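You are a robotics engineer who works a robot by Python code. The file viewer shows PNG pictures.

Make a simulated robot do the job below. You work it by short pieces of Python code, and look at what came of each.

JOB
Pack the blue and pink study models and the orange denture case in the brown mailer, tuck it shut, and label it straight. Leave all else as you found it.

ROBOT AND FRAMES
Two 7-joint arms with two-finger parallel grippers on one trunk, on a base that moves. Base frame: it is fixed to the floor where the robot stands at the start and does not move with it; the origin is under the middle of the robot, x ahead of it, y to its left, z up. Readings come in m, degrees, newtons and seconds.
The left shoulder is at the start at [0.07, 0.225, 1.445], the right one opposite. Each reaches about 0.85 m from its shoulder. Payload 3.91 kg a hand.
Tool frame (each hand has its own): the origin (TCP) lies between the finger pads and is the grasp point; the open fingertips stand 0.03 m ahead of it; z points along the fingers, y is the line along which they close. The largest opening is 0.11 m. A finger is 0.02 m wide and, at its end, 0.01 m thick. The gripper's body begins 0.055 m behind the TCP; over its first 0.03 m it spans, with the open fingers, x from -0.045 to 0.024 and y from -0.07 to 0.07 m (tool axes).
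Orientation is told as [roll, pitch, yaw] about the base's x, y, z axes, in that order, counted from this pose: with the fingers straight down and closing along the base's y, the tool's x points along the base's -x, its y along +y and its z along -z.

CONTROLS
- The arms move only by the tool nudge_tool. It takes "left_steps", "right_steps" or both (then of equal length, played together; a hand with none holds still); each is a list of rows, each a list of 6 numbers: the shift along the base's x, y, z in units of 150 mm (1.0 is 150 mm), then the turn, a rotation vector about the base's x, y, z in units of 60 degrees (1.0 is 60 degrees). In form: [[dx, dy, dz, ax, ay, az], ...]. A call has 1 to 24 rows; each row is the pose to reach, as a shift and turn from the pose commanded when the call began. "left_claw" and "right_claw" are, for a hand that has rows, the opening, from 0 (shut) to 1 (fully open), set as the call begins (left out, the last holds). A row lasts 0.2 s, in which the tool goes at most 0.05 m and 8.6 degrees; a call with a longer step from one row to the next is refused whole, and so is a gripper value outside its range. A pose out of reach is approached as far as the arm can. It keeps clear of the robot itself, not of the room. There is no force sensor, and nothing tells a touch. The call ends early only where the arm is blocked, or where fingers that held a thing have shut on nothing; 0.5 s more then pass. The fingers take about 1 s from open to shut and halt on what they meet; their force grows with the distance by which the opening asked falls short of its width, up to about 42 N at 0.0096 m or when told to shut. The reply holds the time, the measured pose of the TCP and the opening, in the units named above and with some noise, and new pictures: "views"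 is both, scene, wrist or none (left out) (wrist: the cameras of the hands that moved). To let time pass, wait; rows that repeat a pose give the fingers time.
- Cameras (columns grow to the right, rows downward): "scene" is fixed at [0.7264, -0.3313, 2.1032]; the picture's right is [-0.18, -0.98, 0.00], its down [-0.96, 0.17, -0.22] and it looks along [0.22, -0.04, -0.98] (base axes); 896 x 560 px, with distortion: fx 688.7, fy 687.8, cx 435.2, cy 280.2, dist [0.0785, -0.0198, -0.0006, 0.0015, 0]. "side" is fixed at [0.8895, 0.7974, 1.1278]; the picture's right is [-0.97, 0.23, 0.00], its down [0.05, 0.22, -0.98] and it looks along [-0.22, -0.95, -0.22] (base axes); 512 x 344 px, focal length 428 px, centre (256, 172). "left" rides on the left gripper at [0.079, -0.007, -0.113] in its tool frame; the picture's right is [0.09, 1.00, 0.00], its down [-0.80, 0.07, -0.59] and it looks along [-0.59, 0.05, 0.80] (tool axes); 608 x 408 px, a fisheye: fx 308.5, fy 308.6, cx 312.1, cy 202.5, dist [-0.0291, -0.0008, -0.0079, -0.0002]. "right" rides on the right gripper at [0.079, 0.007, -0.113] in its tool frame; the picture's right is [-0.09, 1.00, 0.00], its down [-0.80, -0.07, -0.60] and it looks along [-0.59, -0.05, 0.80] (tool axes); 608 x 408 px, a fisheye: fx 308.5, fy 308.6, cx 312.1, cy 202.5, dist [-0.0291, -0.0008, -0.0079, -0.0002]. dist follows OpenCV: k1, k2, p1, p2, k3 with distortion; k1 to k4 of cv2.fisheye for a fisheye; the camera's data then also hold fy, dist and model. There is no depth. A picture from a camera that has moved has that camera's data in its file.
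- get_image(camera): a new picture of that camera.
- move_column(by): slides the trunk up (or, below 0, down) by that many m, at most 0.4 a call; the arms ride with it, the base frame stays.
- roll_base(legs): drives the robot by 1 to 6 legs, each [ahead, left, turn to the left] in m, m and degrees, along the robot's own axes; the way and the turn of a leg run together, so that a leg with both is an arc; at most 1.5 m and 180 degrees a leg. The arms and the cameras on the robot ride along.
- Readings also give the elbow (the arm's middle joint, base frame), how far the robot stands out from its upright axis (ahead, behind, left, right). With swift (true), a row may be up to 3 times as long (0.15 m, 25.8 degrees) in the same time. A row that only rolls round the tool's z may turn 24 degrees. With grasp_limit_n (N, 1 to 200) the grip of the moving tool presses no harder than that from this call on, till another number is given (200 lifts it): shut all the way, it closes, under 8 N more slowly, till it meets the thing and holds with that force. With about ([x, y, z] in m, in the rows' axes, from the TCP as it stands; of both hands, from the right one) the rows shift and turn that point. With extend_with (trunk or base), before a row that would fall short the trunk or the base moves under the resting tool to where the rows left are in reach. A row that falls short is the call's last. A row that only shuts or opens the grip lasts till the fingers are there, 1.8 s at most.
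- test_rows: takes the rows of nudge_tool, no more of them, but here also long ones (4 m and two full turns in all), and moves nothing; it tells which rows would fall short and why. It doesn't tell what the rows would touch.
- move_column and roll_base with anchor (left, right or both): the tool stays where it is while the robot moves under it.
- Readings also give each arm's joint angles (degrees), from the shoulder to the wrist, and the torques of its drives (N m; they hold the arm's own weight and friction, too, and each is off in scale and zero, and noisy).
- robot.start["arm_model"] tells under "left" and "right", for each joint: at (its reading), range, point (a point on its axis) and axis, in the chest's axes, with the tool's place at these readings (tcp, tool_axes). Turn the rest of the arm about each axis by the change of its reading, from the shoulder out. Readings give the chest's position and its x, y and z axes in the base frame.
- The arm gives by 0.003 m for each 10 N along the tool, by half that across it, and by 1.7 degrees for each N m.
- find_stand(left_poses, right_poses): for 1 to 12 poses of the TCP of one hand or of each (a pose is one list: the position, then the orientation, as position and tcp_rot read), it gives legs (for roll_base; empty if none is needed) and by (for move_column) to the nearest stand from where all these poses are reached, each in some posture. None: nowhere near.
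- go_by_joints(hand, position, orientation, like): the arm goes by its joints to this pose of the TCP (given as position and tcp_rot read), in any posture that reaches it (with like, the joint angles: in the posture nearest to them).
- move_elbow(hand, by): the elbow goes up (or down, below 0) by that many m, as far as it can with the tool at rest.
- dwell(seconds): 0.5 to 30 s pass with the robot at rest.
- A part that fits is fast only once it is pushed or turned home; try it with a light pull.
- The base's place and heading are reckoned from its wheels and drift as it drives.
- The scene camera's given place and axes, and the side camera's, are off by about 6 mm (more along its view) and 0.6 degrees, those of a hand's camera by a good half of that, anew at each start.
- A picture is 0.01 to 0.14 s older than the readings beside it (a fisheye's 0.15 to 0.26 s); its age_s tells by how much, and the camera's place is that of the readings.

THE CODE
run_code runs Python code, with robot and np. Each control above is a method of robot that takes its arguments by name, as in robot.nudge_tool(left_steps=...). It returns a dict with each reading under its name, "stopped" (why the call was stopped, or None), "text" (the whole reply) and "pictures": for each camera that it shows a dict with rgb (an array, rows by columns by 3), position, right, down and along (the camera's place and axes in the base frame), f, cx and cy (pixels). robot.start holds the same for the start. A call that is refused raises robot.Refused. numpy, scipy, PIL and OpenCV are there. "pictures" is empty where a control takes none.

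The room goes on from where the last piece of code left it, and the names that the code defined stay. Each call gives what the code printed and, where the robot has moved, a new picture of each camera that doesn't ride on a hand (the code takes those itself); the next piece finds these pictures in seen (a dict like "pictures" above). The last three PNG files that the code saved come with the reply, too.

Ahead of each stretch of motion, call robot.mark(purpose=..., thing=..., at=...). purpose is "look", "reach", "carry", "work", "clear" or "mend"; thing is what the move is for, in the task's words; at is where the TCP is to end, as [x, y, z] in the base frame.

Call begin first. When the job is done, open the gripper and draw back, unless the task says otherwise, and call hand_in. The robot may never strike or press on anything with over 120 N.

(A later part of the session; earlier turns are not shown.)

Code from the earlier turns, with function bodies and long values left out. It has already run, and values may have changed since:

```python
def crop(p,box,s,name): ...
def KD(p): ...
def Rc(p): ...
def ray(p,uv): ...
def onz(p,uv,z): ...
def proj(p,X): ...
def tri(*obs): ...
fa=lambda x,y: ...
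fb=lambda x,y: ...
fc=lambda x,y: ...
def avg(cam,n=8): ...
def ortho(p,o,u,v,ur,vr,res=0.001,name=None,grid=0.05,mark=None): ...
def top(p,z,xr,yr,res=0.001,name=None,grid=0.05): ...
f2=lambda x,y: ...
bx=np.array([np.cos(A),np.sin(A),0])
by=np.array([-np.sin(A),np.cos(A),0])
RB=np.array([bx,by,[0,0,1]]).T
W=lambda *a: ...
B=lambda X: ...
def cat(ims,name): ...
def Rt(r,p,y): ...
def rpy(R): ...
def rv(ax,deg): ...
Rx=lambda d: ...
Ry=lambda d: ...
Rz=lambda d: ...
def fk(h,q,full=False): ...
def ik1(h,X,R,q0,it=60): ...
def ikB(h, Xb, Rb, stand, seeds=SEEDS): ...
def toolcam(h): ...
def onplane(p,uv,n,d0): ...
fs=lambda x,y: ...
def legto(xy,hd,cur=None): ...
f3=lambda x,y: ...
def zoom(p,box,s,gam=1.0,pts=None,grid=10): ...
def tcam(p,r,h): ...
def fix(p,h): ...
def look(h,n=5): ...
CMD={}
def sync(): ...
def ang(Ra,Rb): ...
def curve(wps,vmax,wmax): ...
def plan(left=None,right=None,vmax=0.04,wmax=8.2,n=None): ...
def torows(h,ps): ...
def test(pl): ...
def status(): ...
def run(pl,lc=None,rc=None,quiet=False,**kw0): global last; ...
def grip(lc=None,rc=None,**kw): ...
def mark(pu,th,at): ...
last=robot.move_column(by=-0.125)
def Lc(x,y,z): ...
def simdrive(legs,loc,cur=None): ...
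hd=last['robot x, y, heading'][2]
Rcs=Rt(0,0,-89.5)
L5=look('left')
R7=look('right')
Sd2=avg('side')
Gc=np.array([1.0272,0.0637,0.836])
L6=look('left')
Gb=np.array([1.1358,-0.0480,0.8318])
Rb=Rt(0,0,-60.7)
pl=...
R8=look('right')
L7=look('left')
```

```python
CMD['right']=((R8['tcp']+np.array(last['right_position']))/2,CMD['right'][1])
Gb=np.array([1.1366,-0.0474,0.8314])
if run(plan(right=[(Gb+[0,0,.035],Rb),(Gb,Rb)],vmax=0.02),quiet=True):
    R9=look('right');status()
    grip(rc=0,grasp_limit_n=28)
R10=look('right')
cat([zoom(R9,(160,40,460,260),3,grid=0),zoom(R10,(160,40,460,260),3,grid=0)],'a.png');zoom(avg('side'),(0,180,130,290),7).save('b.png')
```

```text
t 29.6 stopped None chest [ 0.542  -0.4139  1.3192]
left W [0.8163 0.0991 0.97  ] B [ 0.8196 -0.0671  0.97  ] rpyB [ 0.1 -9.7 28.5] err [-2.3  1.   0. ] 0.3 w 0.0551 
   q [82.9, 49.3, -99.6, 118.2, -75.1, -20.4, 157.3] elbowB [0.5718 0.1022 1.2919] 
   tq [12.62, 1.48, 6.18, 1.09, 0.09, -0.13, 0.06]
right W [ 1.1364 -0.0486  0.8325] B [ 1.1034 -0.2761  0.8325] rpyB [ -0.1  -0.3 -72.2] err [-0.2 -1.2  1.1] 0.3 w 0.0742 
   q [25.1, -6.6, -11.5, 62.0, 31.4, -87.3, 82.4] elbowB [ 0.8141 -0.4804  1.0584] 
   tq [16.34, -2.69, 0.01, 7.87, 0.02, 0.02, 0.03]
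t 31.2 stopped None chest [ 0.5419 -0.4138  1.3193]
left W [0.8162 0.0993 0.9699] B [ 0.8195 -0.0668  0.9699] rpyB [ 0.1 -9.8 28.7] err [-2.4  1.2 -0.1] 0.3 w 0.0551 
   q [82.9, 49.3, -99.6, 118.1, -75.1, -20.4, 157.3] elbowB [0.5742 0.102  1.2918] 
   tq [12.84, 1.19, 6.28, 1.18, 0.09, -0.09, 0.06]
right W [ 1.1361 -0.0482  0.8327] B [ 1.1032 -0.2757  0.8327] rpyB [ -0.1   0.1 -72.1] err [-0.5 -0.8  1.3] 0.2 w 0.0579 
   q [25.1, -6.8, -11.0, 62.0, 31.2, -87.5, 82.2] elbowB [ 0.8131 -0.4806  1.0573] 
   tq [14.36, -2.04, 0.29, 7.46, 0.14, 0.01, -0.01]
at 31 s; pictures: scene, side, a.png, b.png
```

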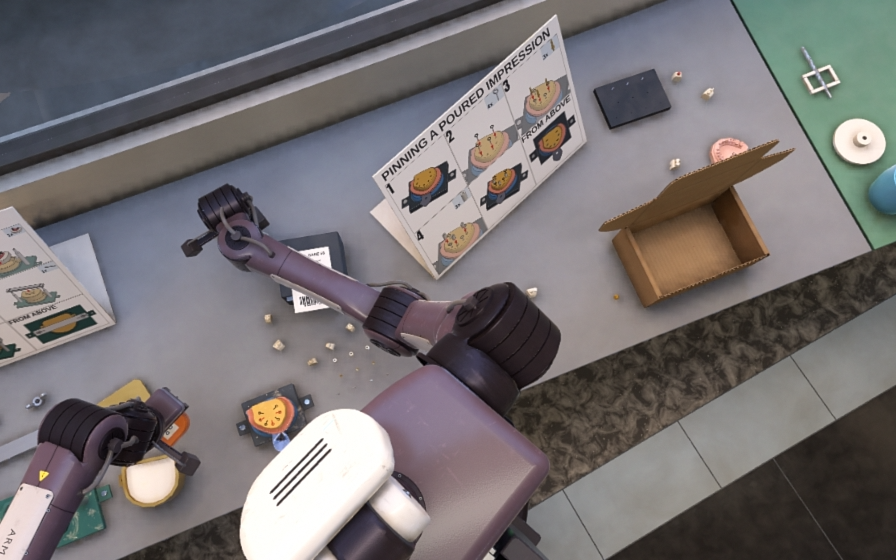

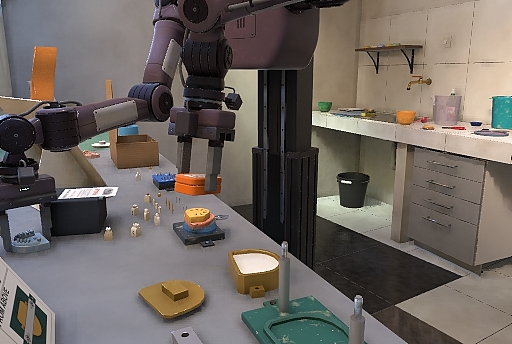

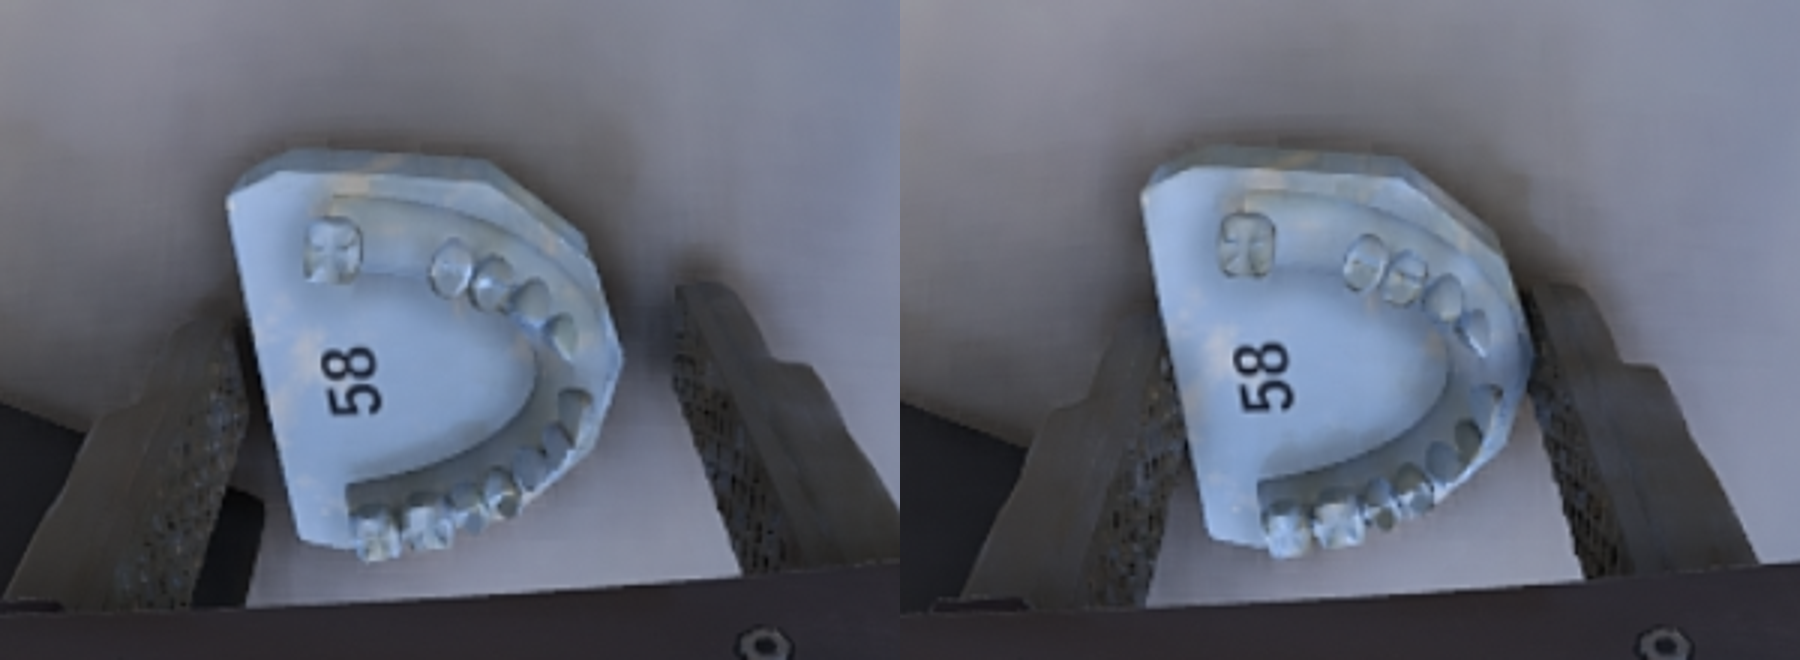

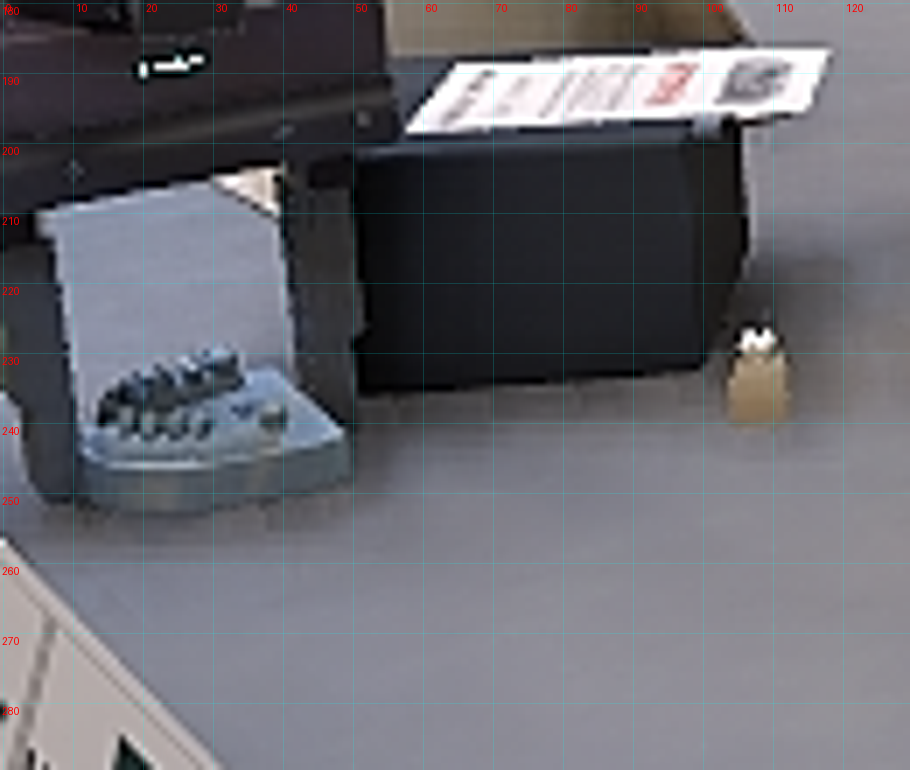

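```python
Cr=Lc(0.37,-0.10,0.965)
mark('carry','blue study model',Cr)
run(plan(right=[(Gb+[0.002,0.004,.045],Rb)],vmax=0.02))
R11=look('right')
cat([zoom(R10,(160,40,460,260),3,grid=20),zoom(R11,(160,40,460,260),3,grid=20)],'a.png')
pl=plan(right=[(Gb+[0.002,0.006,.10],Rb),(Gb+[-.03,-.005,.133],Rt(0,-5,-35)),(Cr,Rt(0,-12,hd))]);test(pl)
```

```text
t 32.2 stopped None chest [ 0.5421 -0.414   1.3192]
left W [0.8163 0.0992 0.97  ] B [ 0.8196 -0.067   0.97  ] rpyB [ 0.  -9.8 28.4] err [-2.3  1.1  0. ] 0.2 w 0.0551 
   q [82.9, 49.3, -99.6, 118.2, -75.1, -20.4, 157.3] elbowB [0.5739 0.1028 1.2897] 
   tq [12.49, 1.66, 6.38, 1.24, 0.11, -0.11, 0.06]
right W [ 1.1382 -0.0452  0.8773] B [ 1.1059 -0.2731  0.8773] rpyB [ -0.1  -0.1 -72.2] err [-0.4 -1.8  0.9] 0.2 w 0.0579 
   q [26.2, -4.2, -15.5, 68.3, 33.7, -95.4, 82.7] elbowB [ 0.8258 -0.4876  1.0586] 
   tq [16.94, -2.67, 0.84, 7.93, 0.04, -0.03, 0.01]
15 rows: every row is in reach
at 32 s; pictures: scene, side, a.png
```

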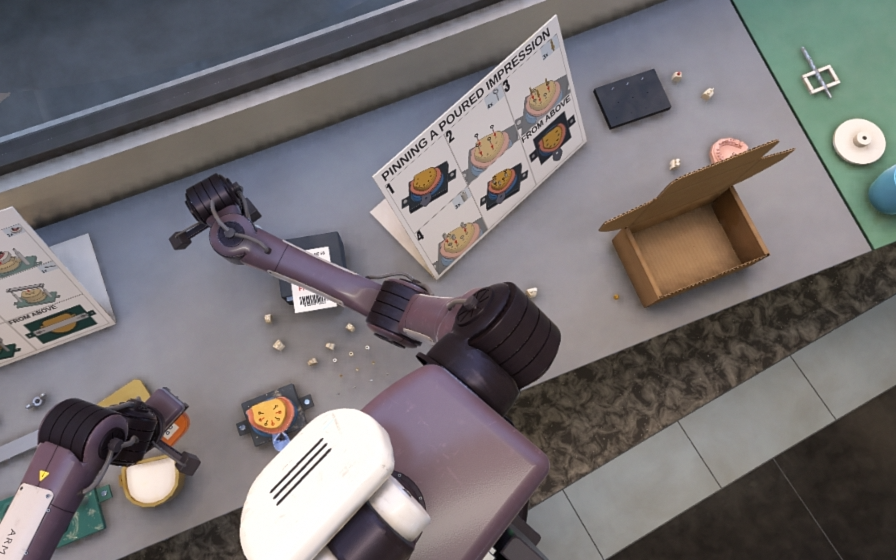

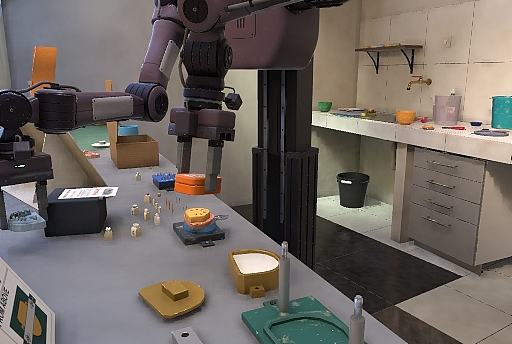

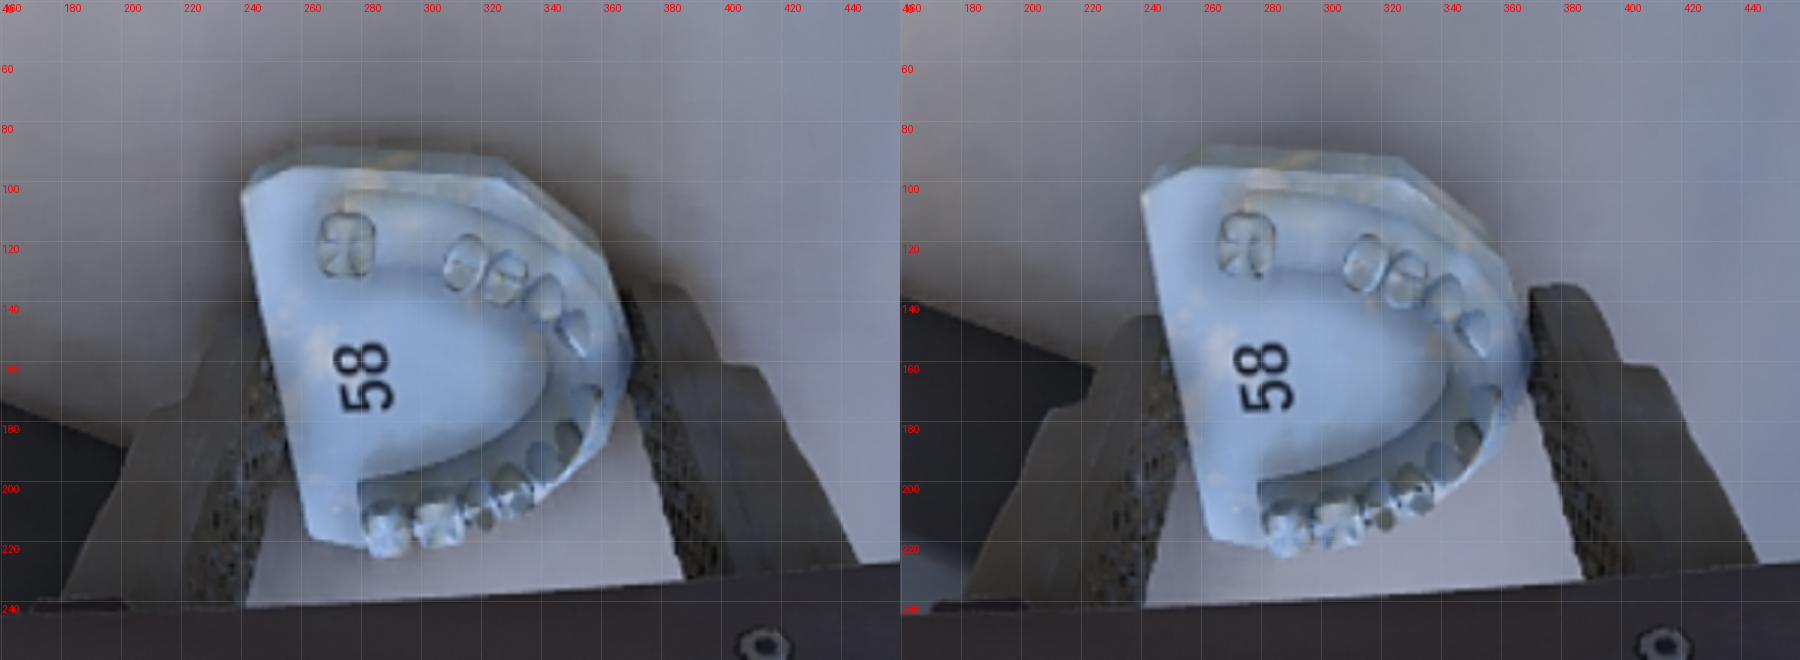

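```python
run(pl)
R12=look('right')
cat([zoom(R11,(160,40,460,260),3,grid=20),zoom(R12,(160,40,460,260),3,grid=20)],'a.png')
lg=[legto(W(0.32,-1.03,0),11.6)]
c=last['robot x, y, heading']
for k in('right_position','right_elbow','left_position'):
    loc=Rz(-c[2])@(np.array(last[k])-[c[0],c[1],0]);o=simdrive(lg,loc);print(k,np.linalg.norm(o[:,:2]-[0.985,-0.556],axis=1).min(),o[::7].round(2).tolist())
o=simdrive(lg,(0,0,0));print(o[::7,:2].round(2).tolist())
```

```text
t 36.2 stopped None chest [ 0.5417 -0.4159  1.3193]
left W [0.8166 0.0991 0.97  ] B [ 0.8198 -0.0671  0.97  ] rpyB [ 0.1 -9.7 28.7] err [-2.  1.  0.] 0.4 w 0.0551 
   q [82.8, 49.1, -99.6, 117.8, -75.0, -20.3, 157.1] elbowB [0.5728 0.101  1.2926] 
   tq [12.89, 1.03, 6.51, 0.84, 0.1, -0.03, 0.02]
right W [ 0.9545 -0.1415  0.9676] B [ 0.9066 -0.3305  0.9676] rpyB [  0.1 -12.   28.2] err [ 0.3 -0.8  2.6] 0.3 w 0.0579 
   q [-9.1, 13.3, -29.3, 128.4, 2.9, -103.5, 29.2] elbowB [ 0.7095 -0.6514  1.0272] 
   tq [5.7, -0.89, 1.36, 8.36, 0.14, 0.23, 0.05]
right_position 0.09635140385150874 [[0.91, -0.35, 0.97], [0.9, -0.46, 0.97], [0.88, -0.58, 0.97], [0.86, -0.7, 0.97], [0.83, -0.81, 0.97], [0.79, -0.92, 0.97], [0.74, -1.03, 0.97], [0.69, -1.13, 0.97]]
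right_elbow 0.2999718017062976 [[0.71, -0.67, 1.03], [0.68, -0.77, 1.03], [0.64, -0.87, 1.03], [0.6, -0.97, 1.03], [0.55, -1.06, 1.03], [0.49, -1.15, 1.03], [0.43, -1.24, 1.03], [0.36, -1.32, 1.03]]
left_position 0.1657048784632788 [[0.82, -0.08, 0.97], [0.83, -0.19, 0.97], [0.84, -0.31, 0.97], [0.83, -0.42, 0.97], [0.82, -0.53, 0.97], [0.8, -0.64, 0.97], [0.77, -0.75, 0.97], [0.74, -0.86, 0.97]]
[[0.53, -0.43], [0.52, -0.52], [0.5, -0.61], [0.48, -0.7], [0.45, -0.79], [0.41, -0.87], [0.37, -0.95], [0.32, -1.03]]
at 36 s; pictures: scene, side, a.png
```

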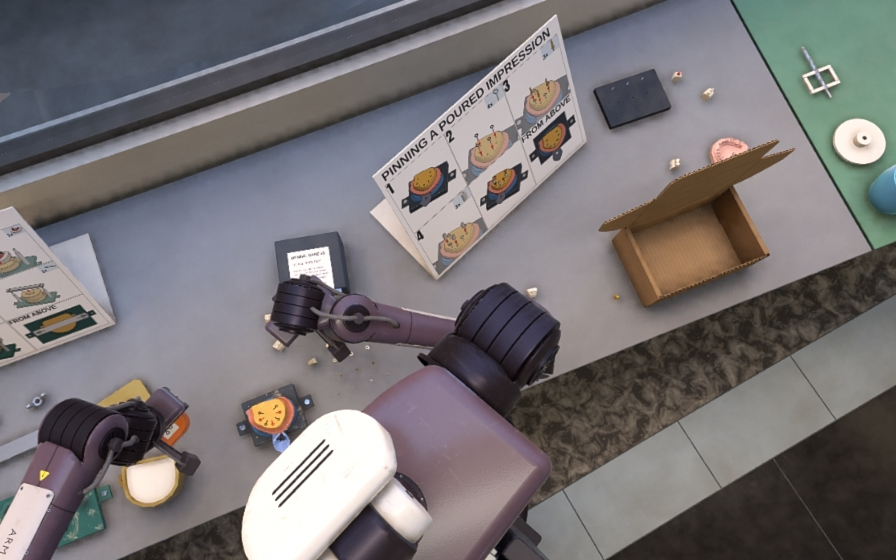

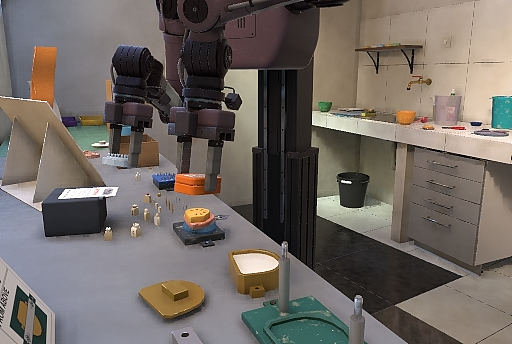

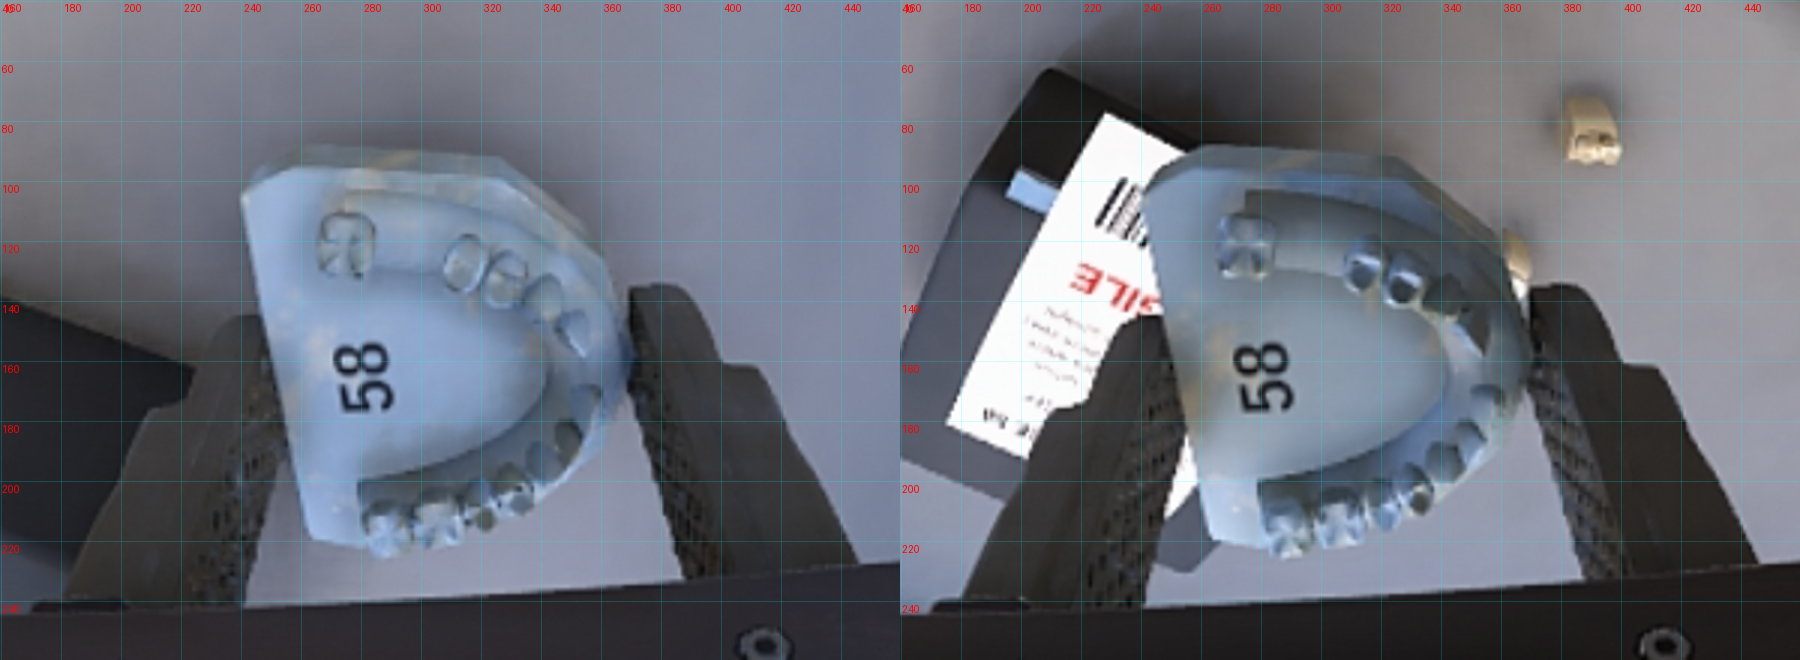

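```python
m=W(0.39,-0.70,0);lg=[legto(m,24.0),legto(W(0.32,-1.03,0),11.6,cur=[m[0],m[1],24.0])]
loc=Rz(-c[2])@(np.array(last['right_position'])-[c[0],c[1],0]);o=simdrive(lg,loc)
d1=np.linalg.norm(o[:,:2]-[0.985,-0.556],axis=1).min();d2=np.linalg.norm(o[:,:2]-[0.86,-0.86],axis=1).min();print(lg,d1,d2)
assert d1>0.11 and d2>0.10
mark('carry','blue study model and orange denture case',W(0.69,-1.13,0.967))
last=robot.roll_base(legs=lg);sync();status();print(last['robot x, y, heading'])
R13=look('right');L13=look('left')
crop(R13,(0,0,608,408),3,'a.png');crop(L13,(0,0,608,408),3,'b.png')
```

```text
[[-0.2337102302511146, -0.21445258547343238, -16.1], [-0.10543600145424259, -0.32113622013612647, -12.4]] 0.1332514713393171 0.1040093035325674
t 40.6 stopped None chest [ 0.3264 -1.0168  1.3191]
left W [ 0.8938 -0.6772  0.97  ] B [ 0.7394 -0.8431  0.97  ] rpyB [  0.  -10.    0.2] err [0. 0. 0.] 0.0 w 0.0551 
   q [82.7, 49.4, -99.6, 118.1, -74.7, -20.8, 157.1] elbowB [ 0.6012 -0.5784  1.2891] 
   tq [13.05, 1.11, 6.29, 0.73, 0.09, -0.04, 0.0]
right W [ 0.9003 -0.9542  0.9665] B [ 0.69   -1.1157  0.9665] rpyB [  0.1 -11.9  -0.2] err [0. 0. 0.] 0.0 w 0.0579 
   q [-9.1, 13.3, -29.3, 128.4, 2.9, -103.5, 29.2] elbowB [ 0.362  -1.2995  1.0269] 
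   tq [5.96, -1.84, 1.68, 7.78, 0.13, 0.23, -0.02]
[0.5225, -0.9287, 11.6]
at 41 s; pictures: scene, side, a.png, b.png
```

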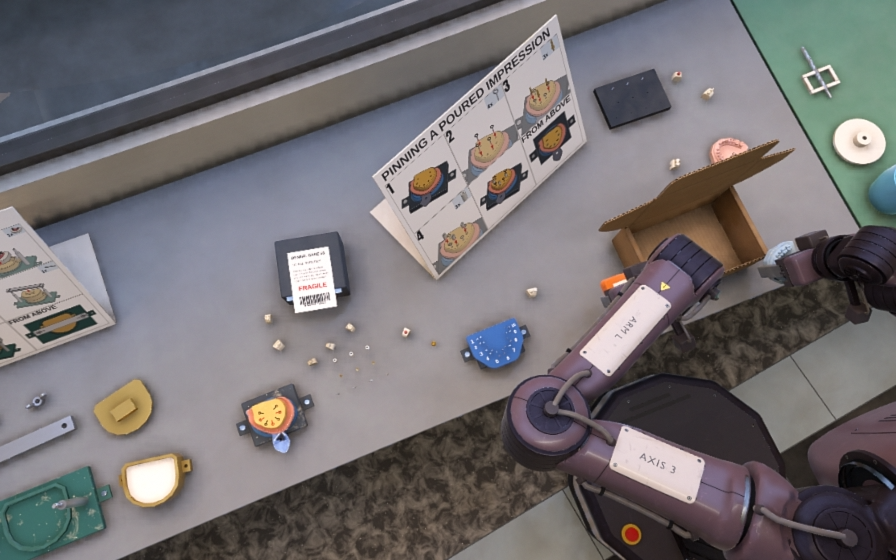

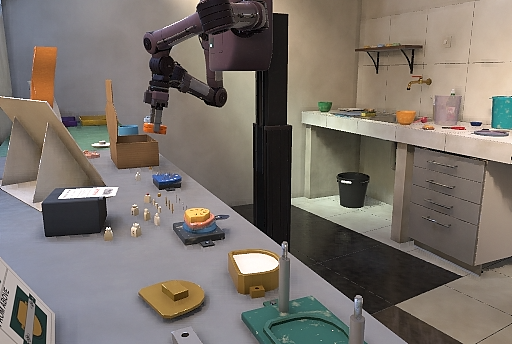

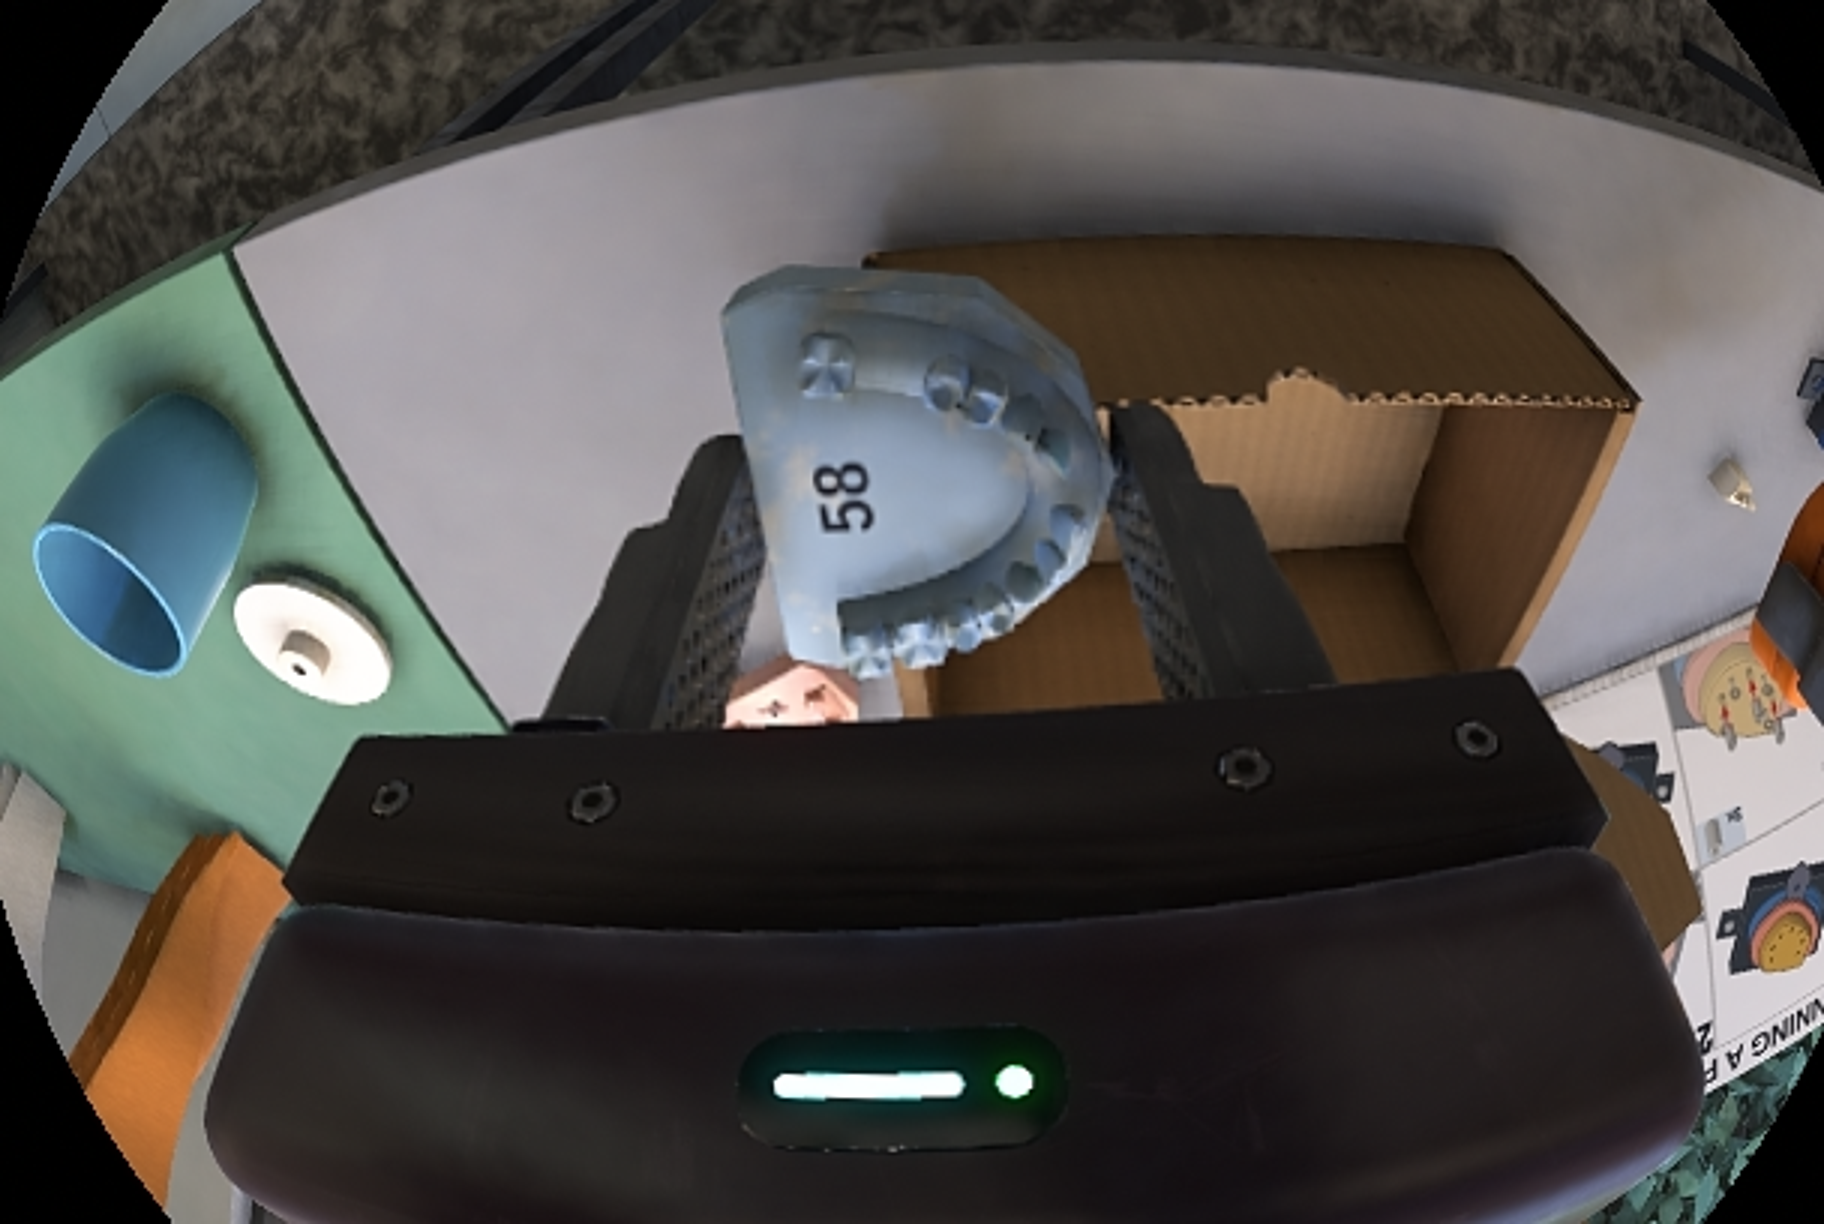

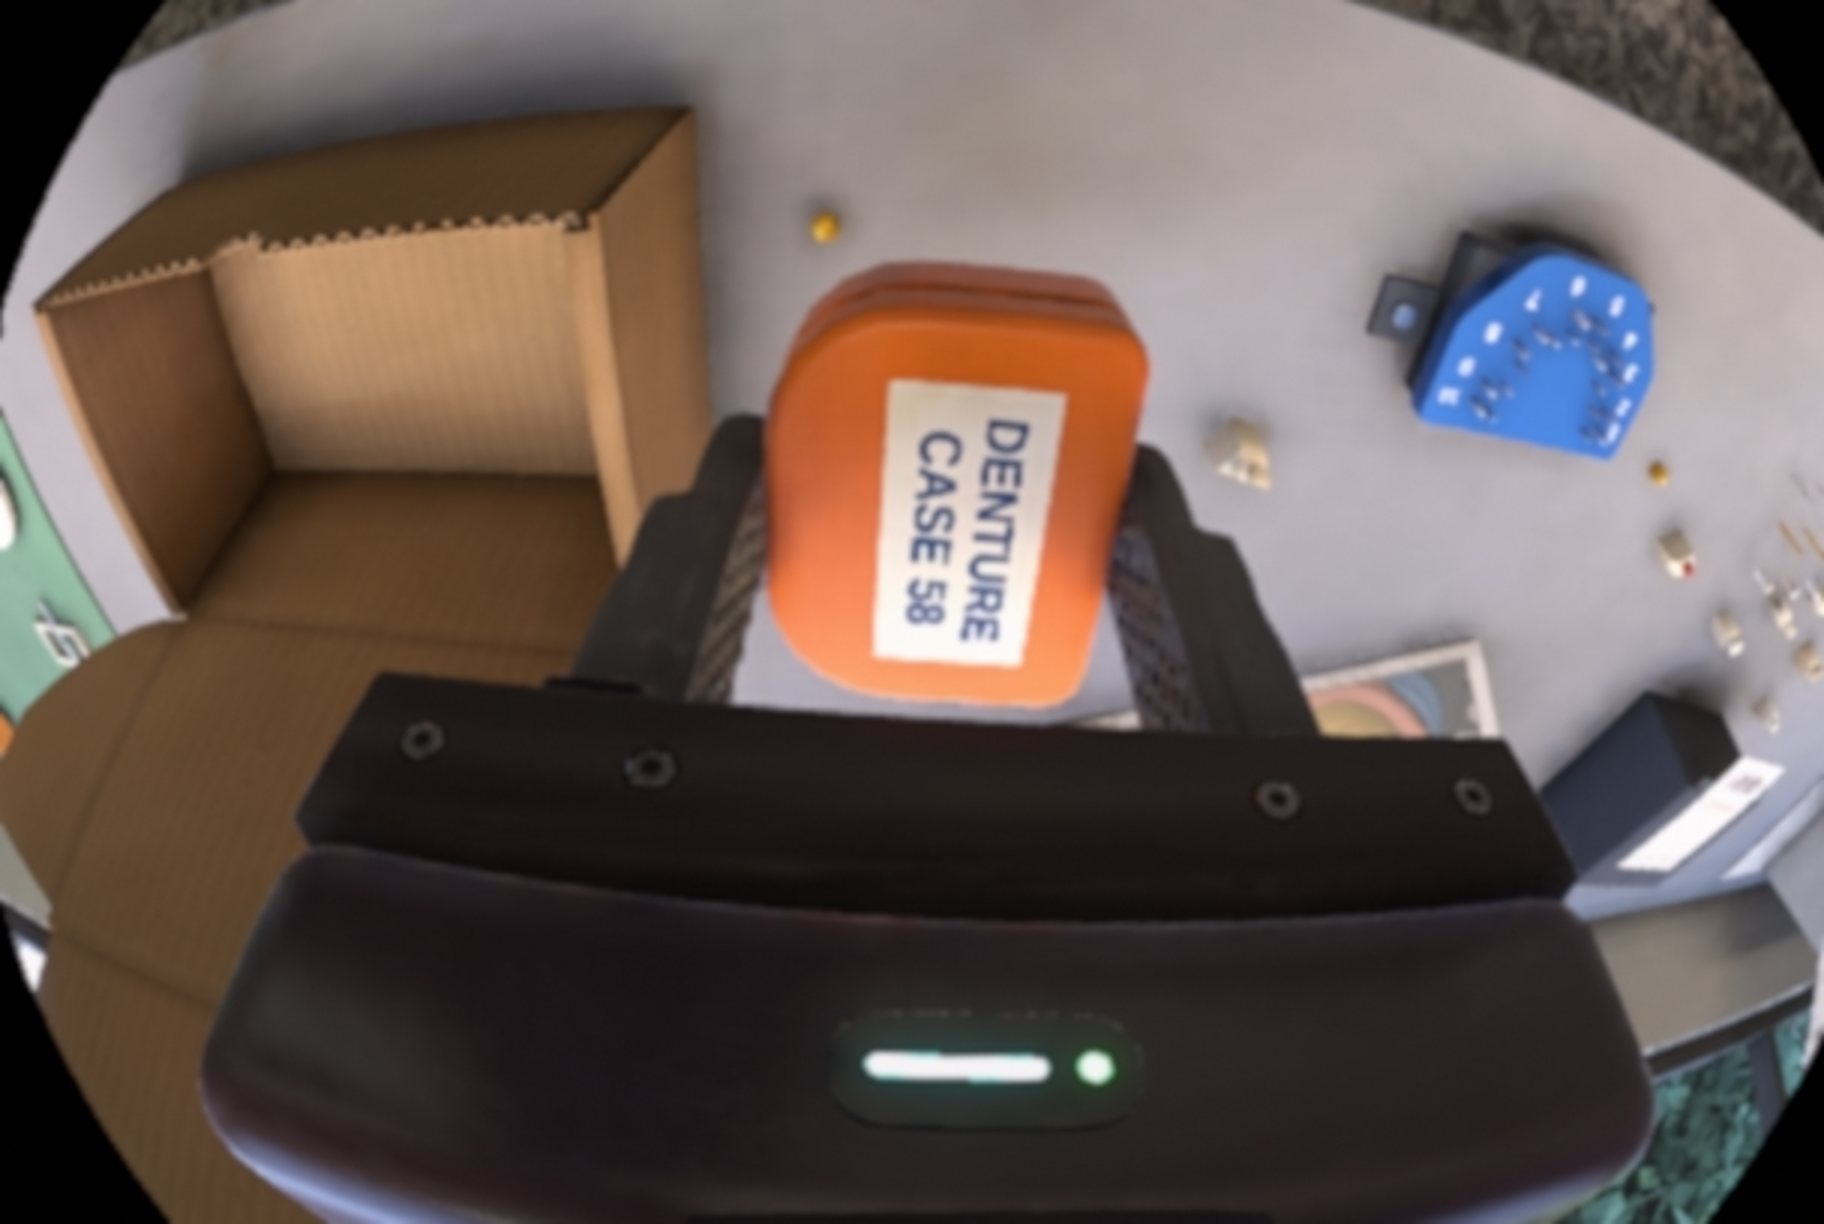

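```python
def triB(*o):
    X,e=tri(*o);return B(X),e
for n,a,b in [('FL top',(1642,403),(597,213)),('FL bot',(1506,250),(693,107)),('FR bot',(870,253),(178,188)),('notch',(1303,372),(243,238))]: print(n,*triB((R13,f3(*a)),(L13,f3(*b))))
def topB(p,z,ur,vr,res=0.0003,grid=0.02): return ortho(p,[0,0,z],by,bx,(vr[1],vr[0]),(ur[1],ur[0]),res,None,grid)
def frontB(p,u,vr,zr,res=0.0003,grid=0.02): return ortho(p,bx*u,by,[0,0,1],(vr[1],vr[0]),(zr[1],zr[0]),res,None,grid)
print('floor corners',B(onz(R13,f3(1405,543),0.805)),B(onz(L13,f3(273,471),0.805)))
cat([topB(R13,0.891,(0.68,0.90),(-1.17,-0.90)),topB(L13,0.891,(0.68,0.90),(-1.17,-0.90))],'a.png')
frontB(L13,0.857,(-1.25,-0.95),(0.79,1.12)).save('b.png')
```

```text
FL top [ 0.7206 -0.9192  0.8905] [0.0005, 0.0005]
FL bot [ 0.7209 -0.9198  0.8041] [0.0003, 0.0003]
FR bot [ 0.7241 -1.1354  0.8015] [0.0021, 0.0021]
notch [ 0.7203 -1.0275  0.8822] [0.0007, 0.0007]
floor corners [ 0.8613 -0.9267  0.805 ] [ 0.8654 -1.1295  0.805 ]
at 41 s; pictures: a.png, b.png
```

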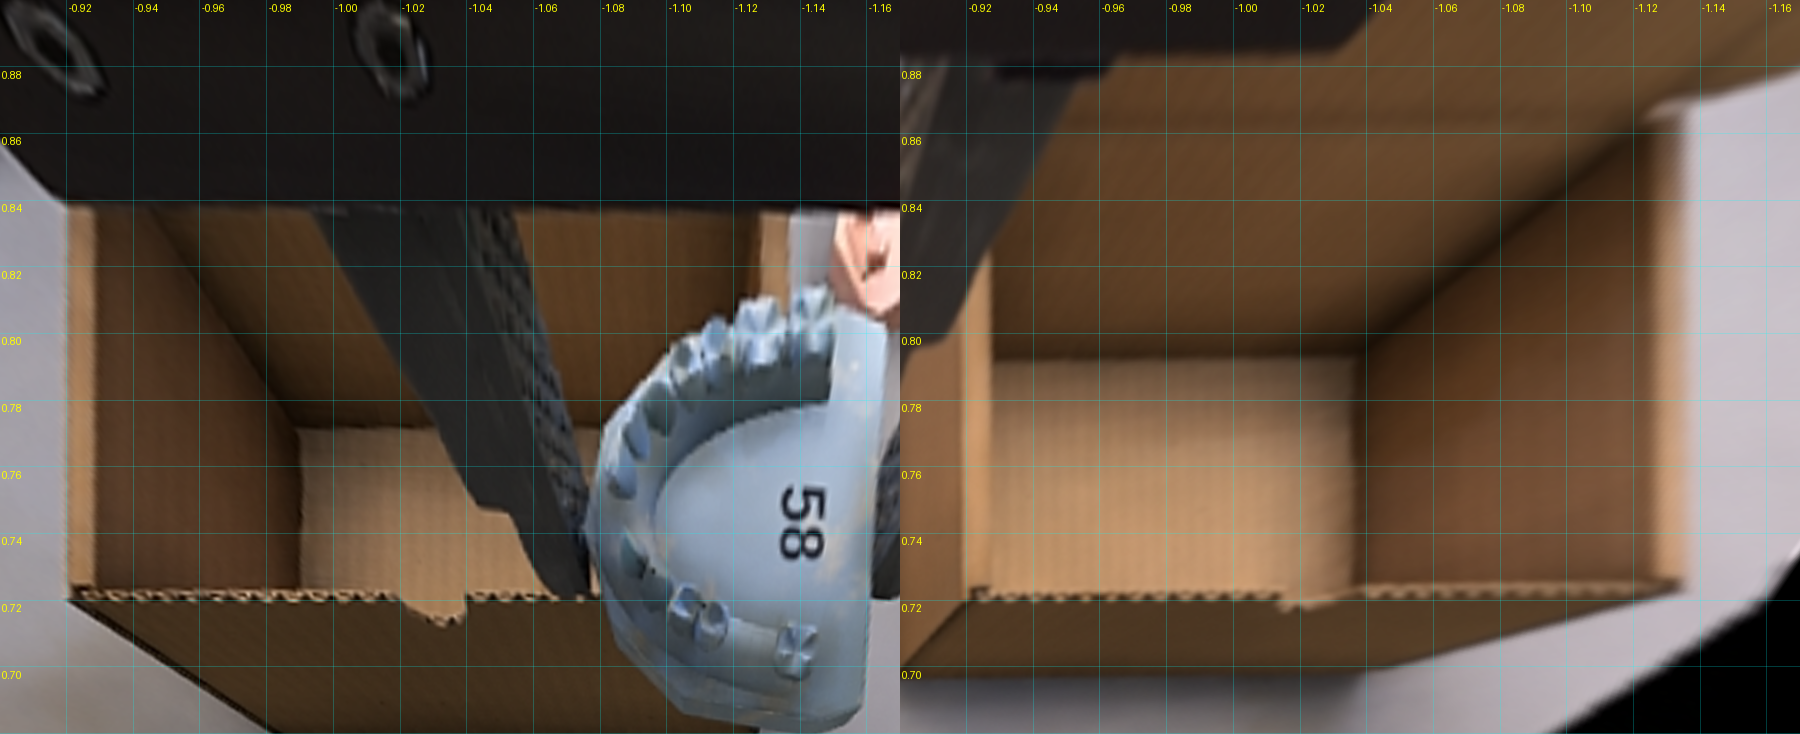

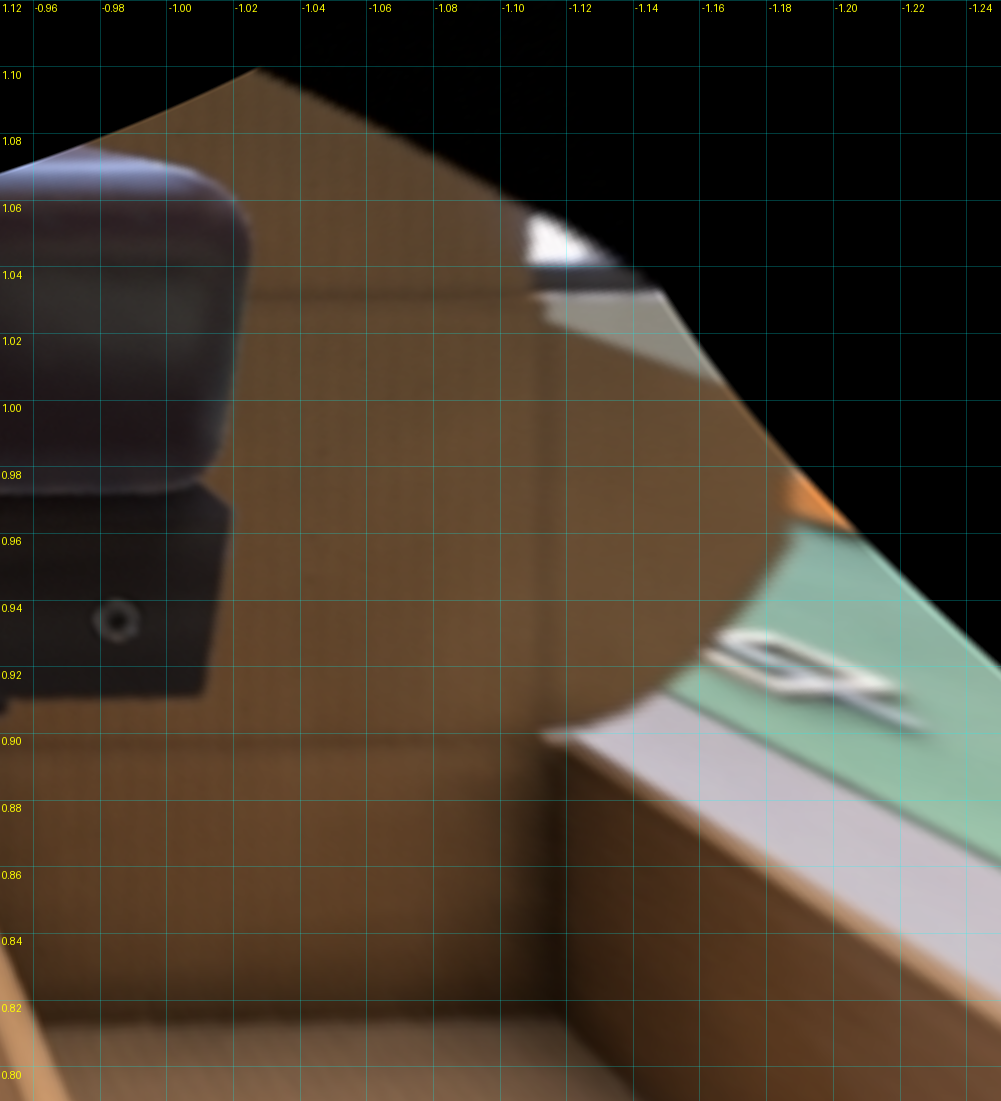

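```python
def PB(u,v,z,r=0,p=0,y=0): return (W(u,v,z),RB@Rt(r,p,y))
print(B(R13['tcp']),B(L13['tcp']))
for h,p in(('right',R13),('left',L13)): CMD[h]=((p['tcp']+CMD[h][0])/2,CMD[h][1])
pl=plan(right=[PB(0.775,-1.075,0.955,0,-3,0.4),PB(0.803,-1.065,0.915,0,0,0.4),PB(0.803,-1.065,0.862,0,0,0.4)],vmax=0.03)
pl['right']+=[PB(0.803,-1.065,z,0,0,0.4) for z in(0.849,0.840,0.8362)]
test(pl)
test(plan(left=[PB(0.79,-0.97,0.955,0,-2,0.4),PB(0.803,-0.990,0.92,0,0,0.4),PB(0.803,-0.990,0.841,0,0,0.4)]))
mark('carry','blue study model',pl['right'][-1][0])
run(pl)
R14=look('right');L14=look('left');crop(R14,(0,0,608,300),3,'a.png');crop(L14,(0,0,608,408),2,'b.png')
```

```text
[ 0.6906 -1.1164  0.9664] [ 0.7404 -0.8428  0.9692]
11 rows: every row is in reach
8 rows: every row is in reach
t 43.2 stopped None chest [ 0.3285 -1.0147  1.3202]
left W [ 0.895  -0.6762  0.9698] B [ 0.7408 -0.8424  0.9698] rpyB [ -0.1 -10.    0.2] err [0.7 0.7 0.2] 0.1 w 0.0551 
   q [82.7, 49.4, -99.6, 118.3, -74.7, -20.9, 157.2] elbowB [ 0.599  -0.5757  1.2899] 
   tq [12.47, 1.41, 6.5, 1.0, 0.11, -0.12, 0.04]
right W [ 1.0011 -0.8812  0.8357] B [ 0.8035 -1.0645  0.8357] rpyB [-0.   0.2  0.5] err [ 0.4  0.6 -0.5] 0.2 w 0.0579 
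   q [11.2, -4.8, -21.4, 80.6, -7.8, -92.7, 29.3] elbowB [ 0.4712 -1.2078  1.0299] 
   tq [12.67, -5.37, 0.54, 8.33, 0.03, -0.08, -0.01]
at 43 s; pictures: scene, side, a.png, b.png
```

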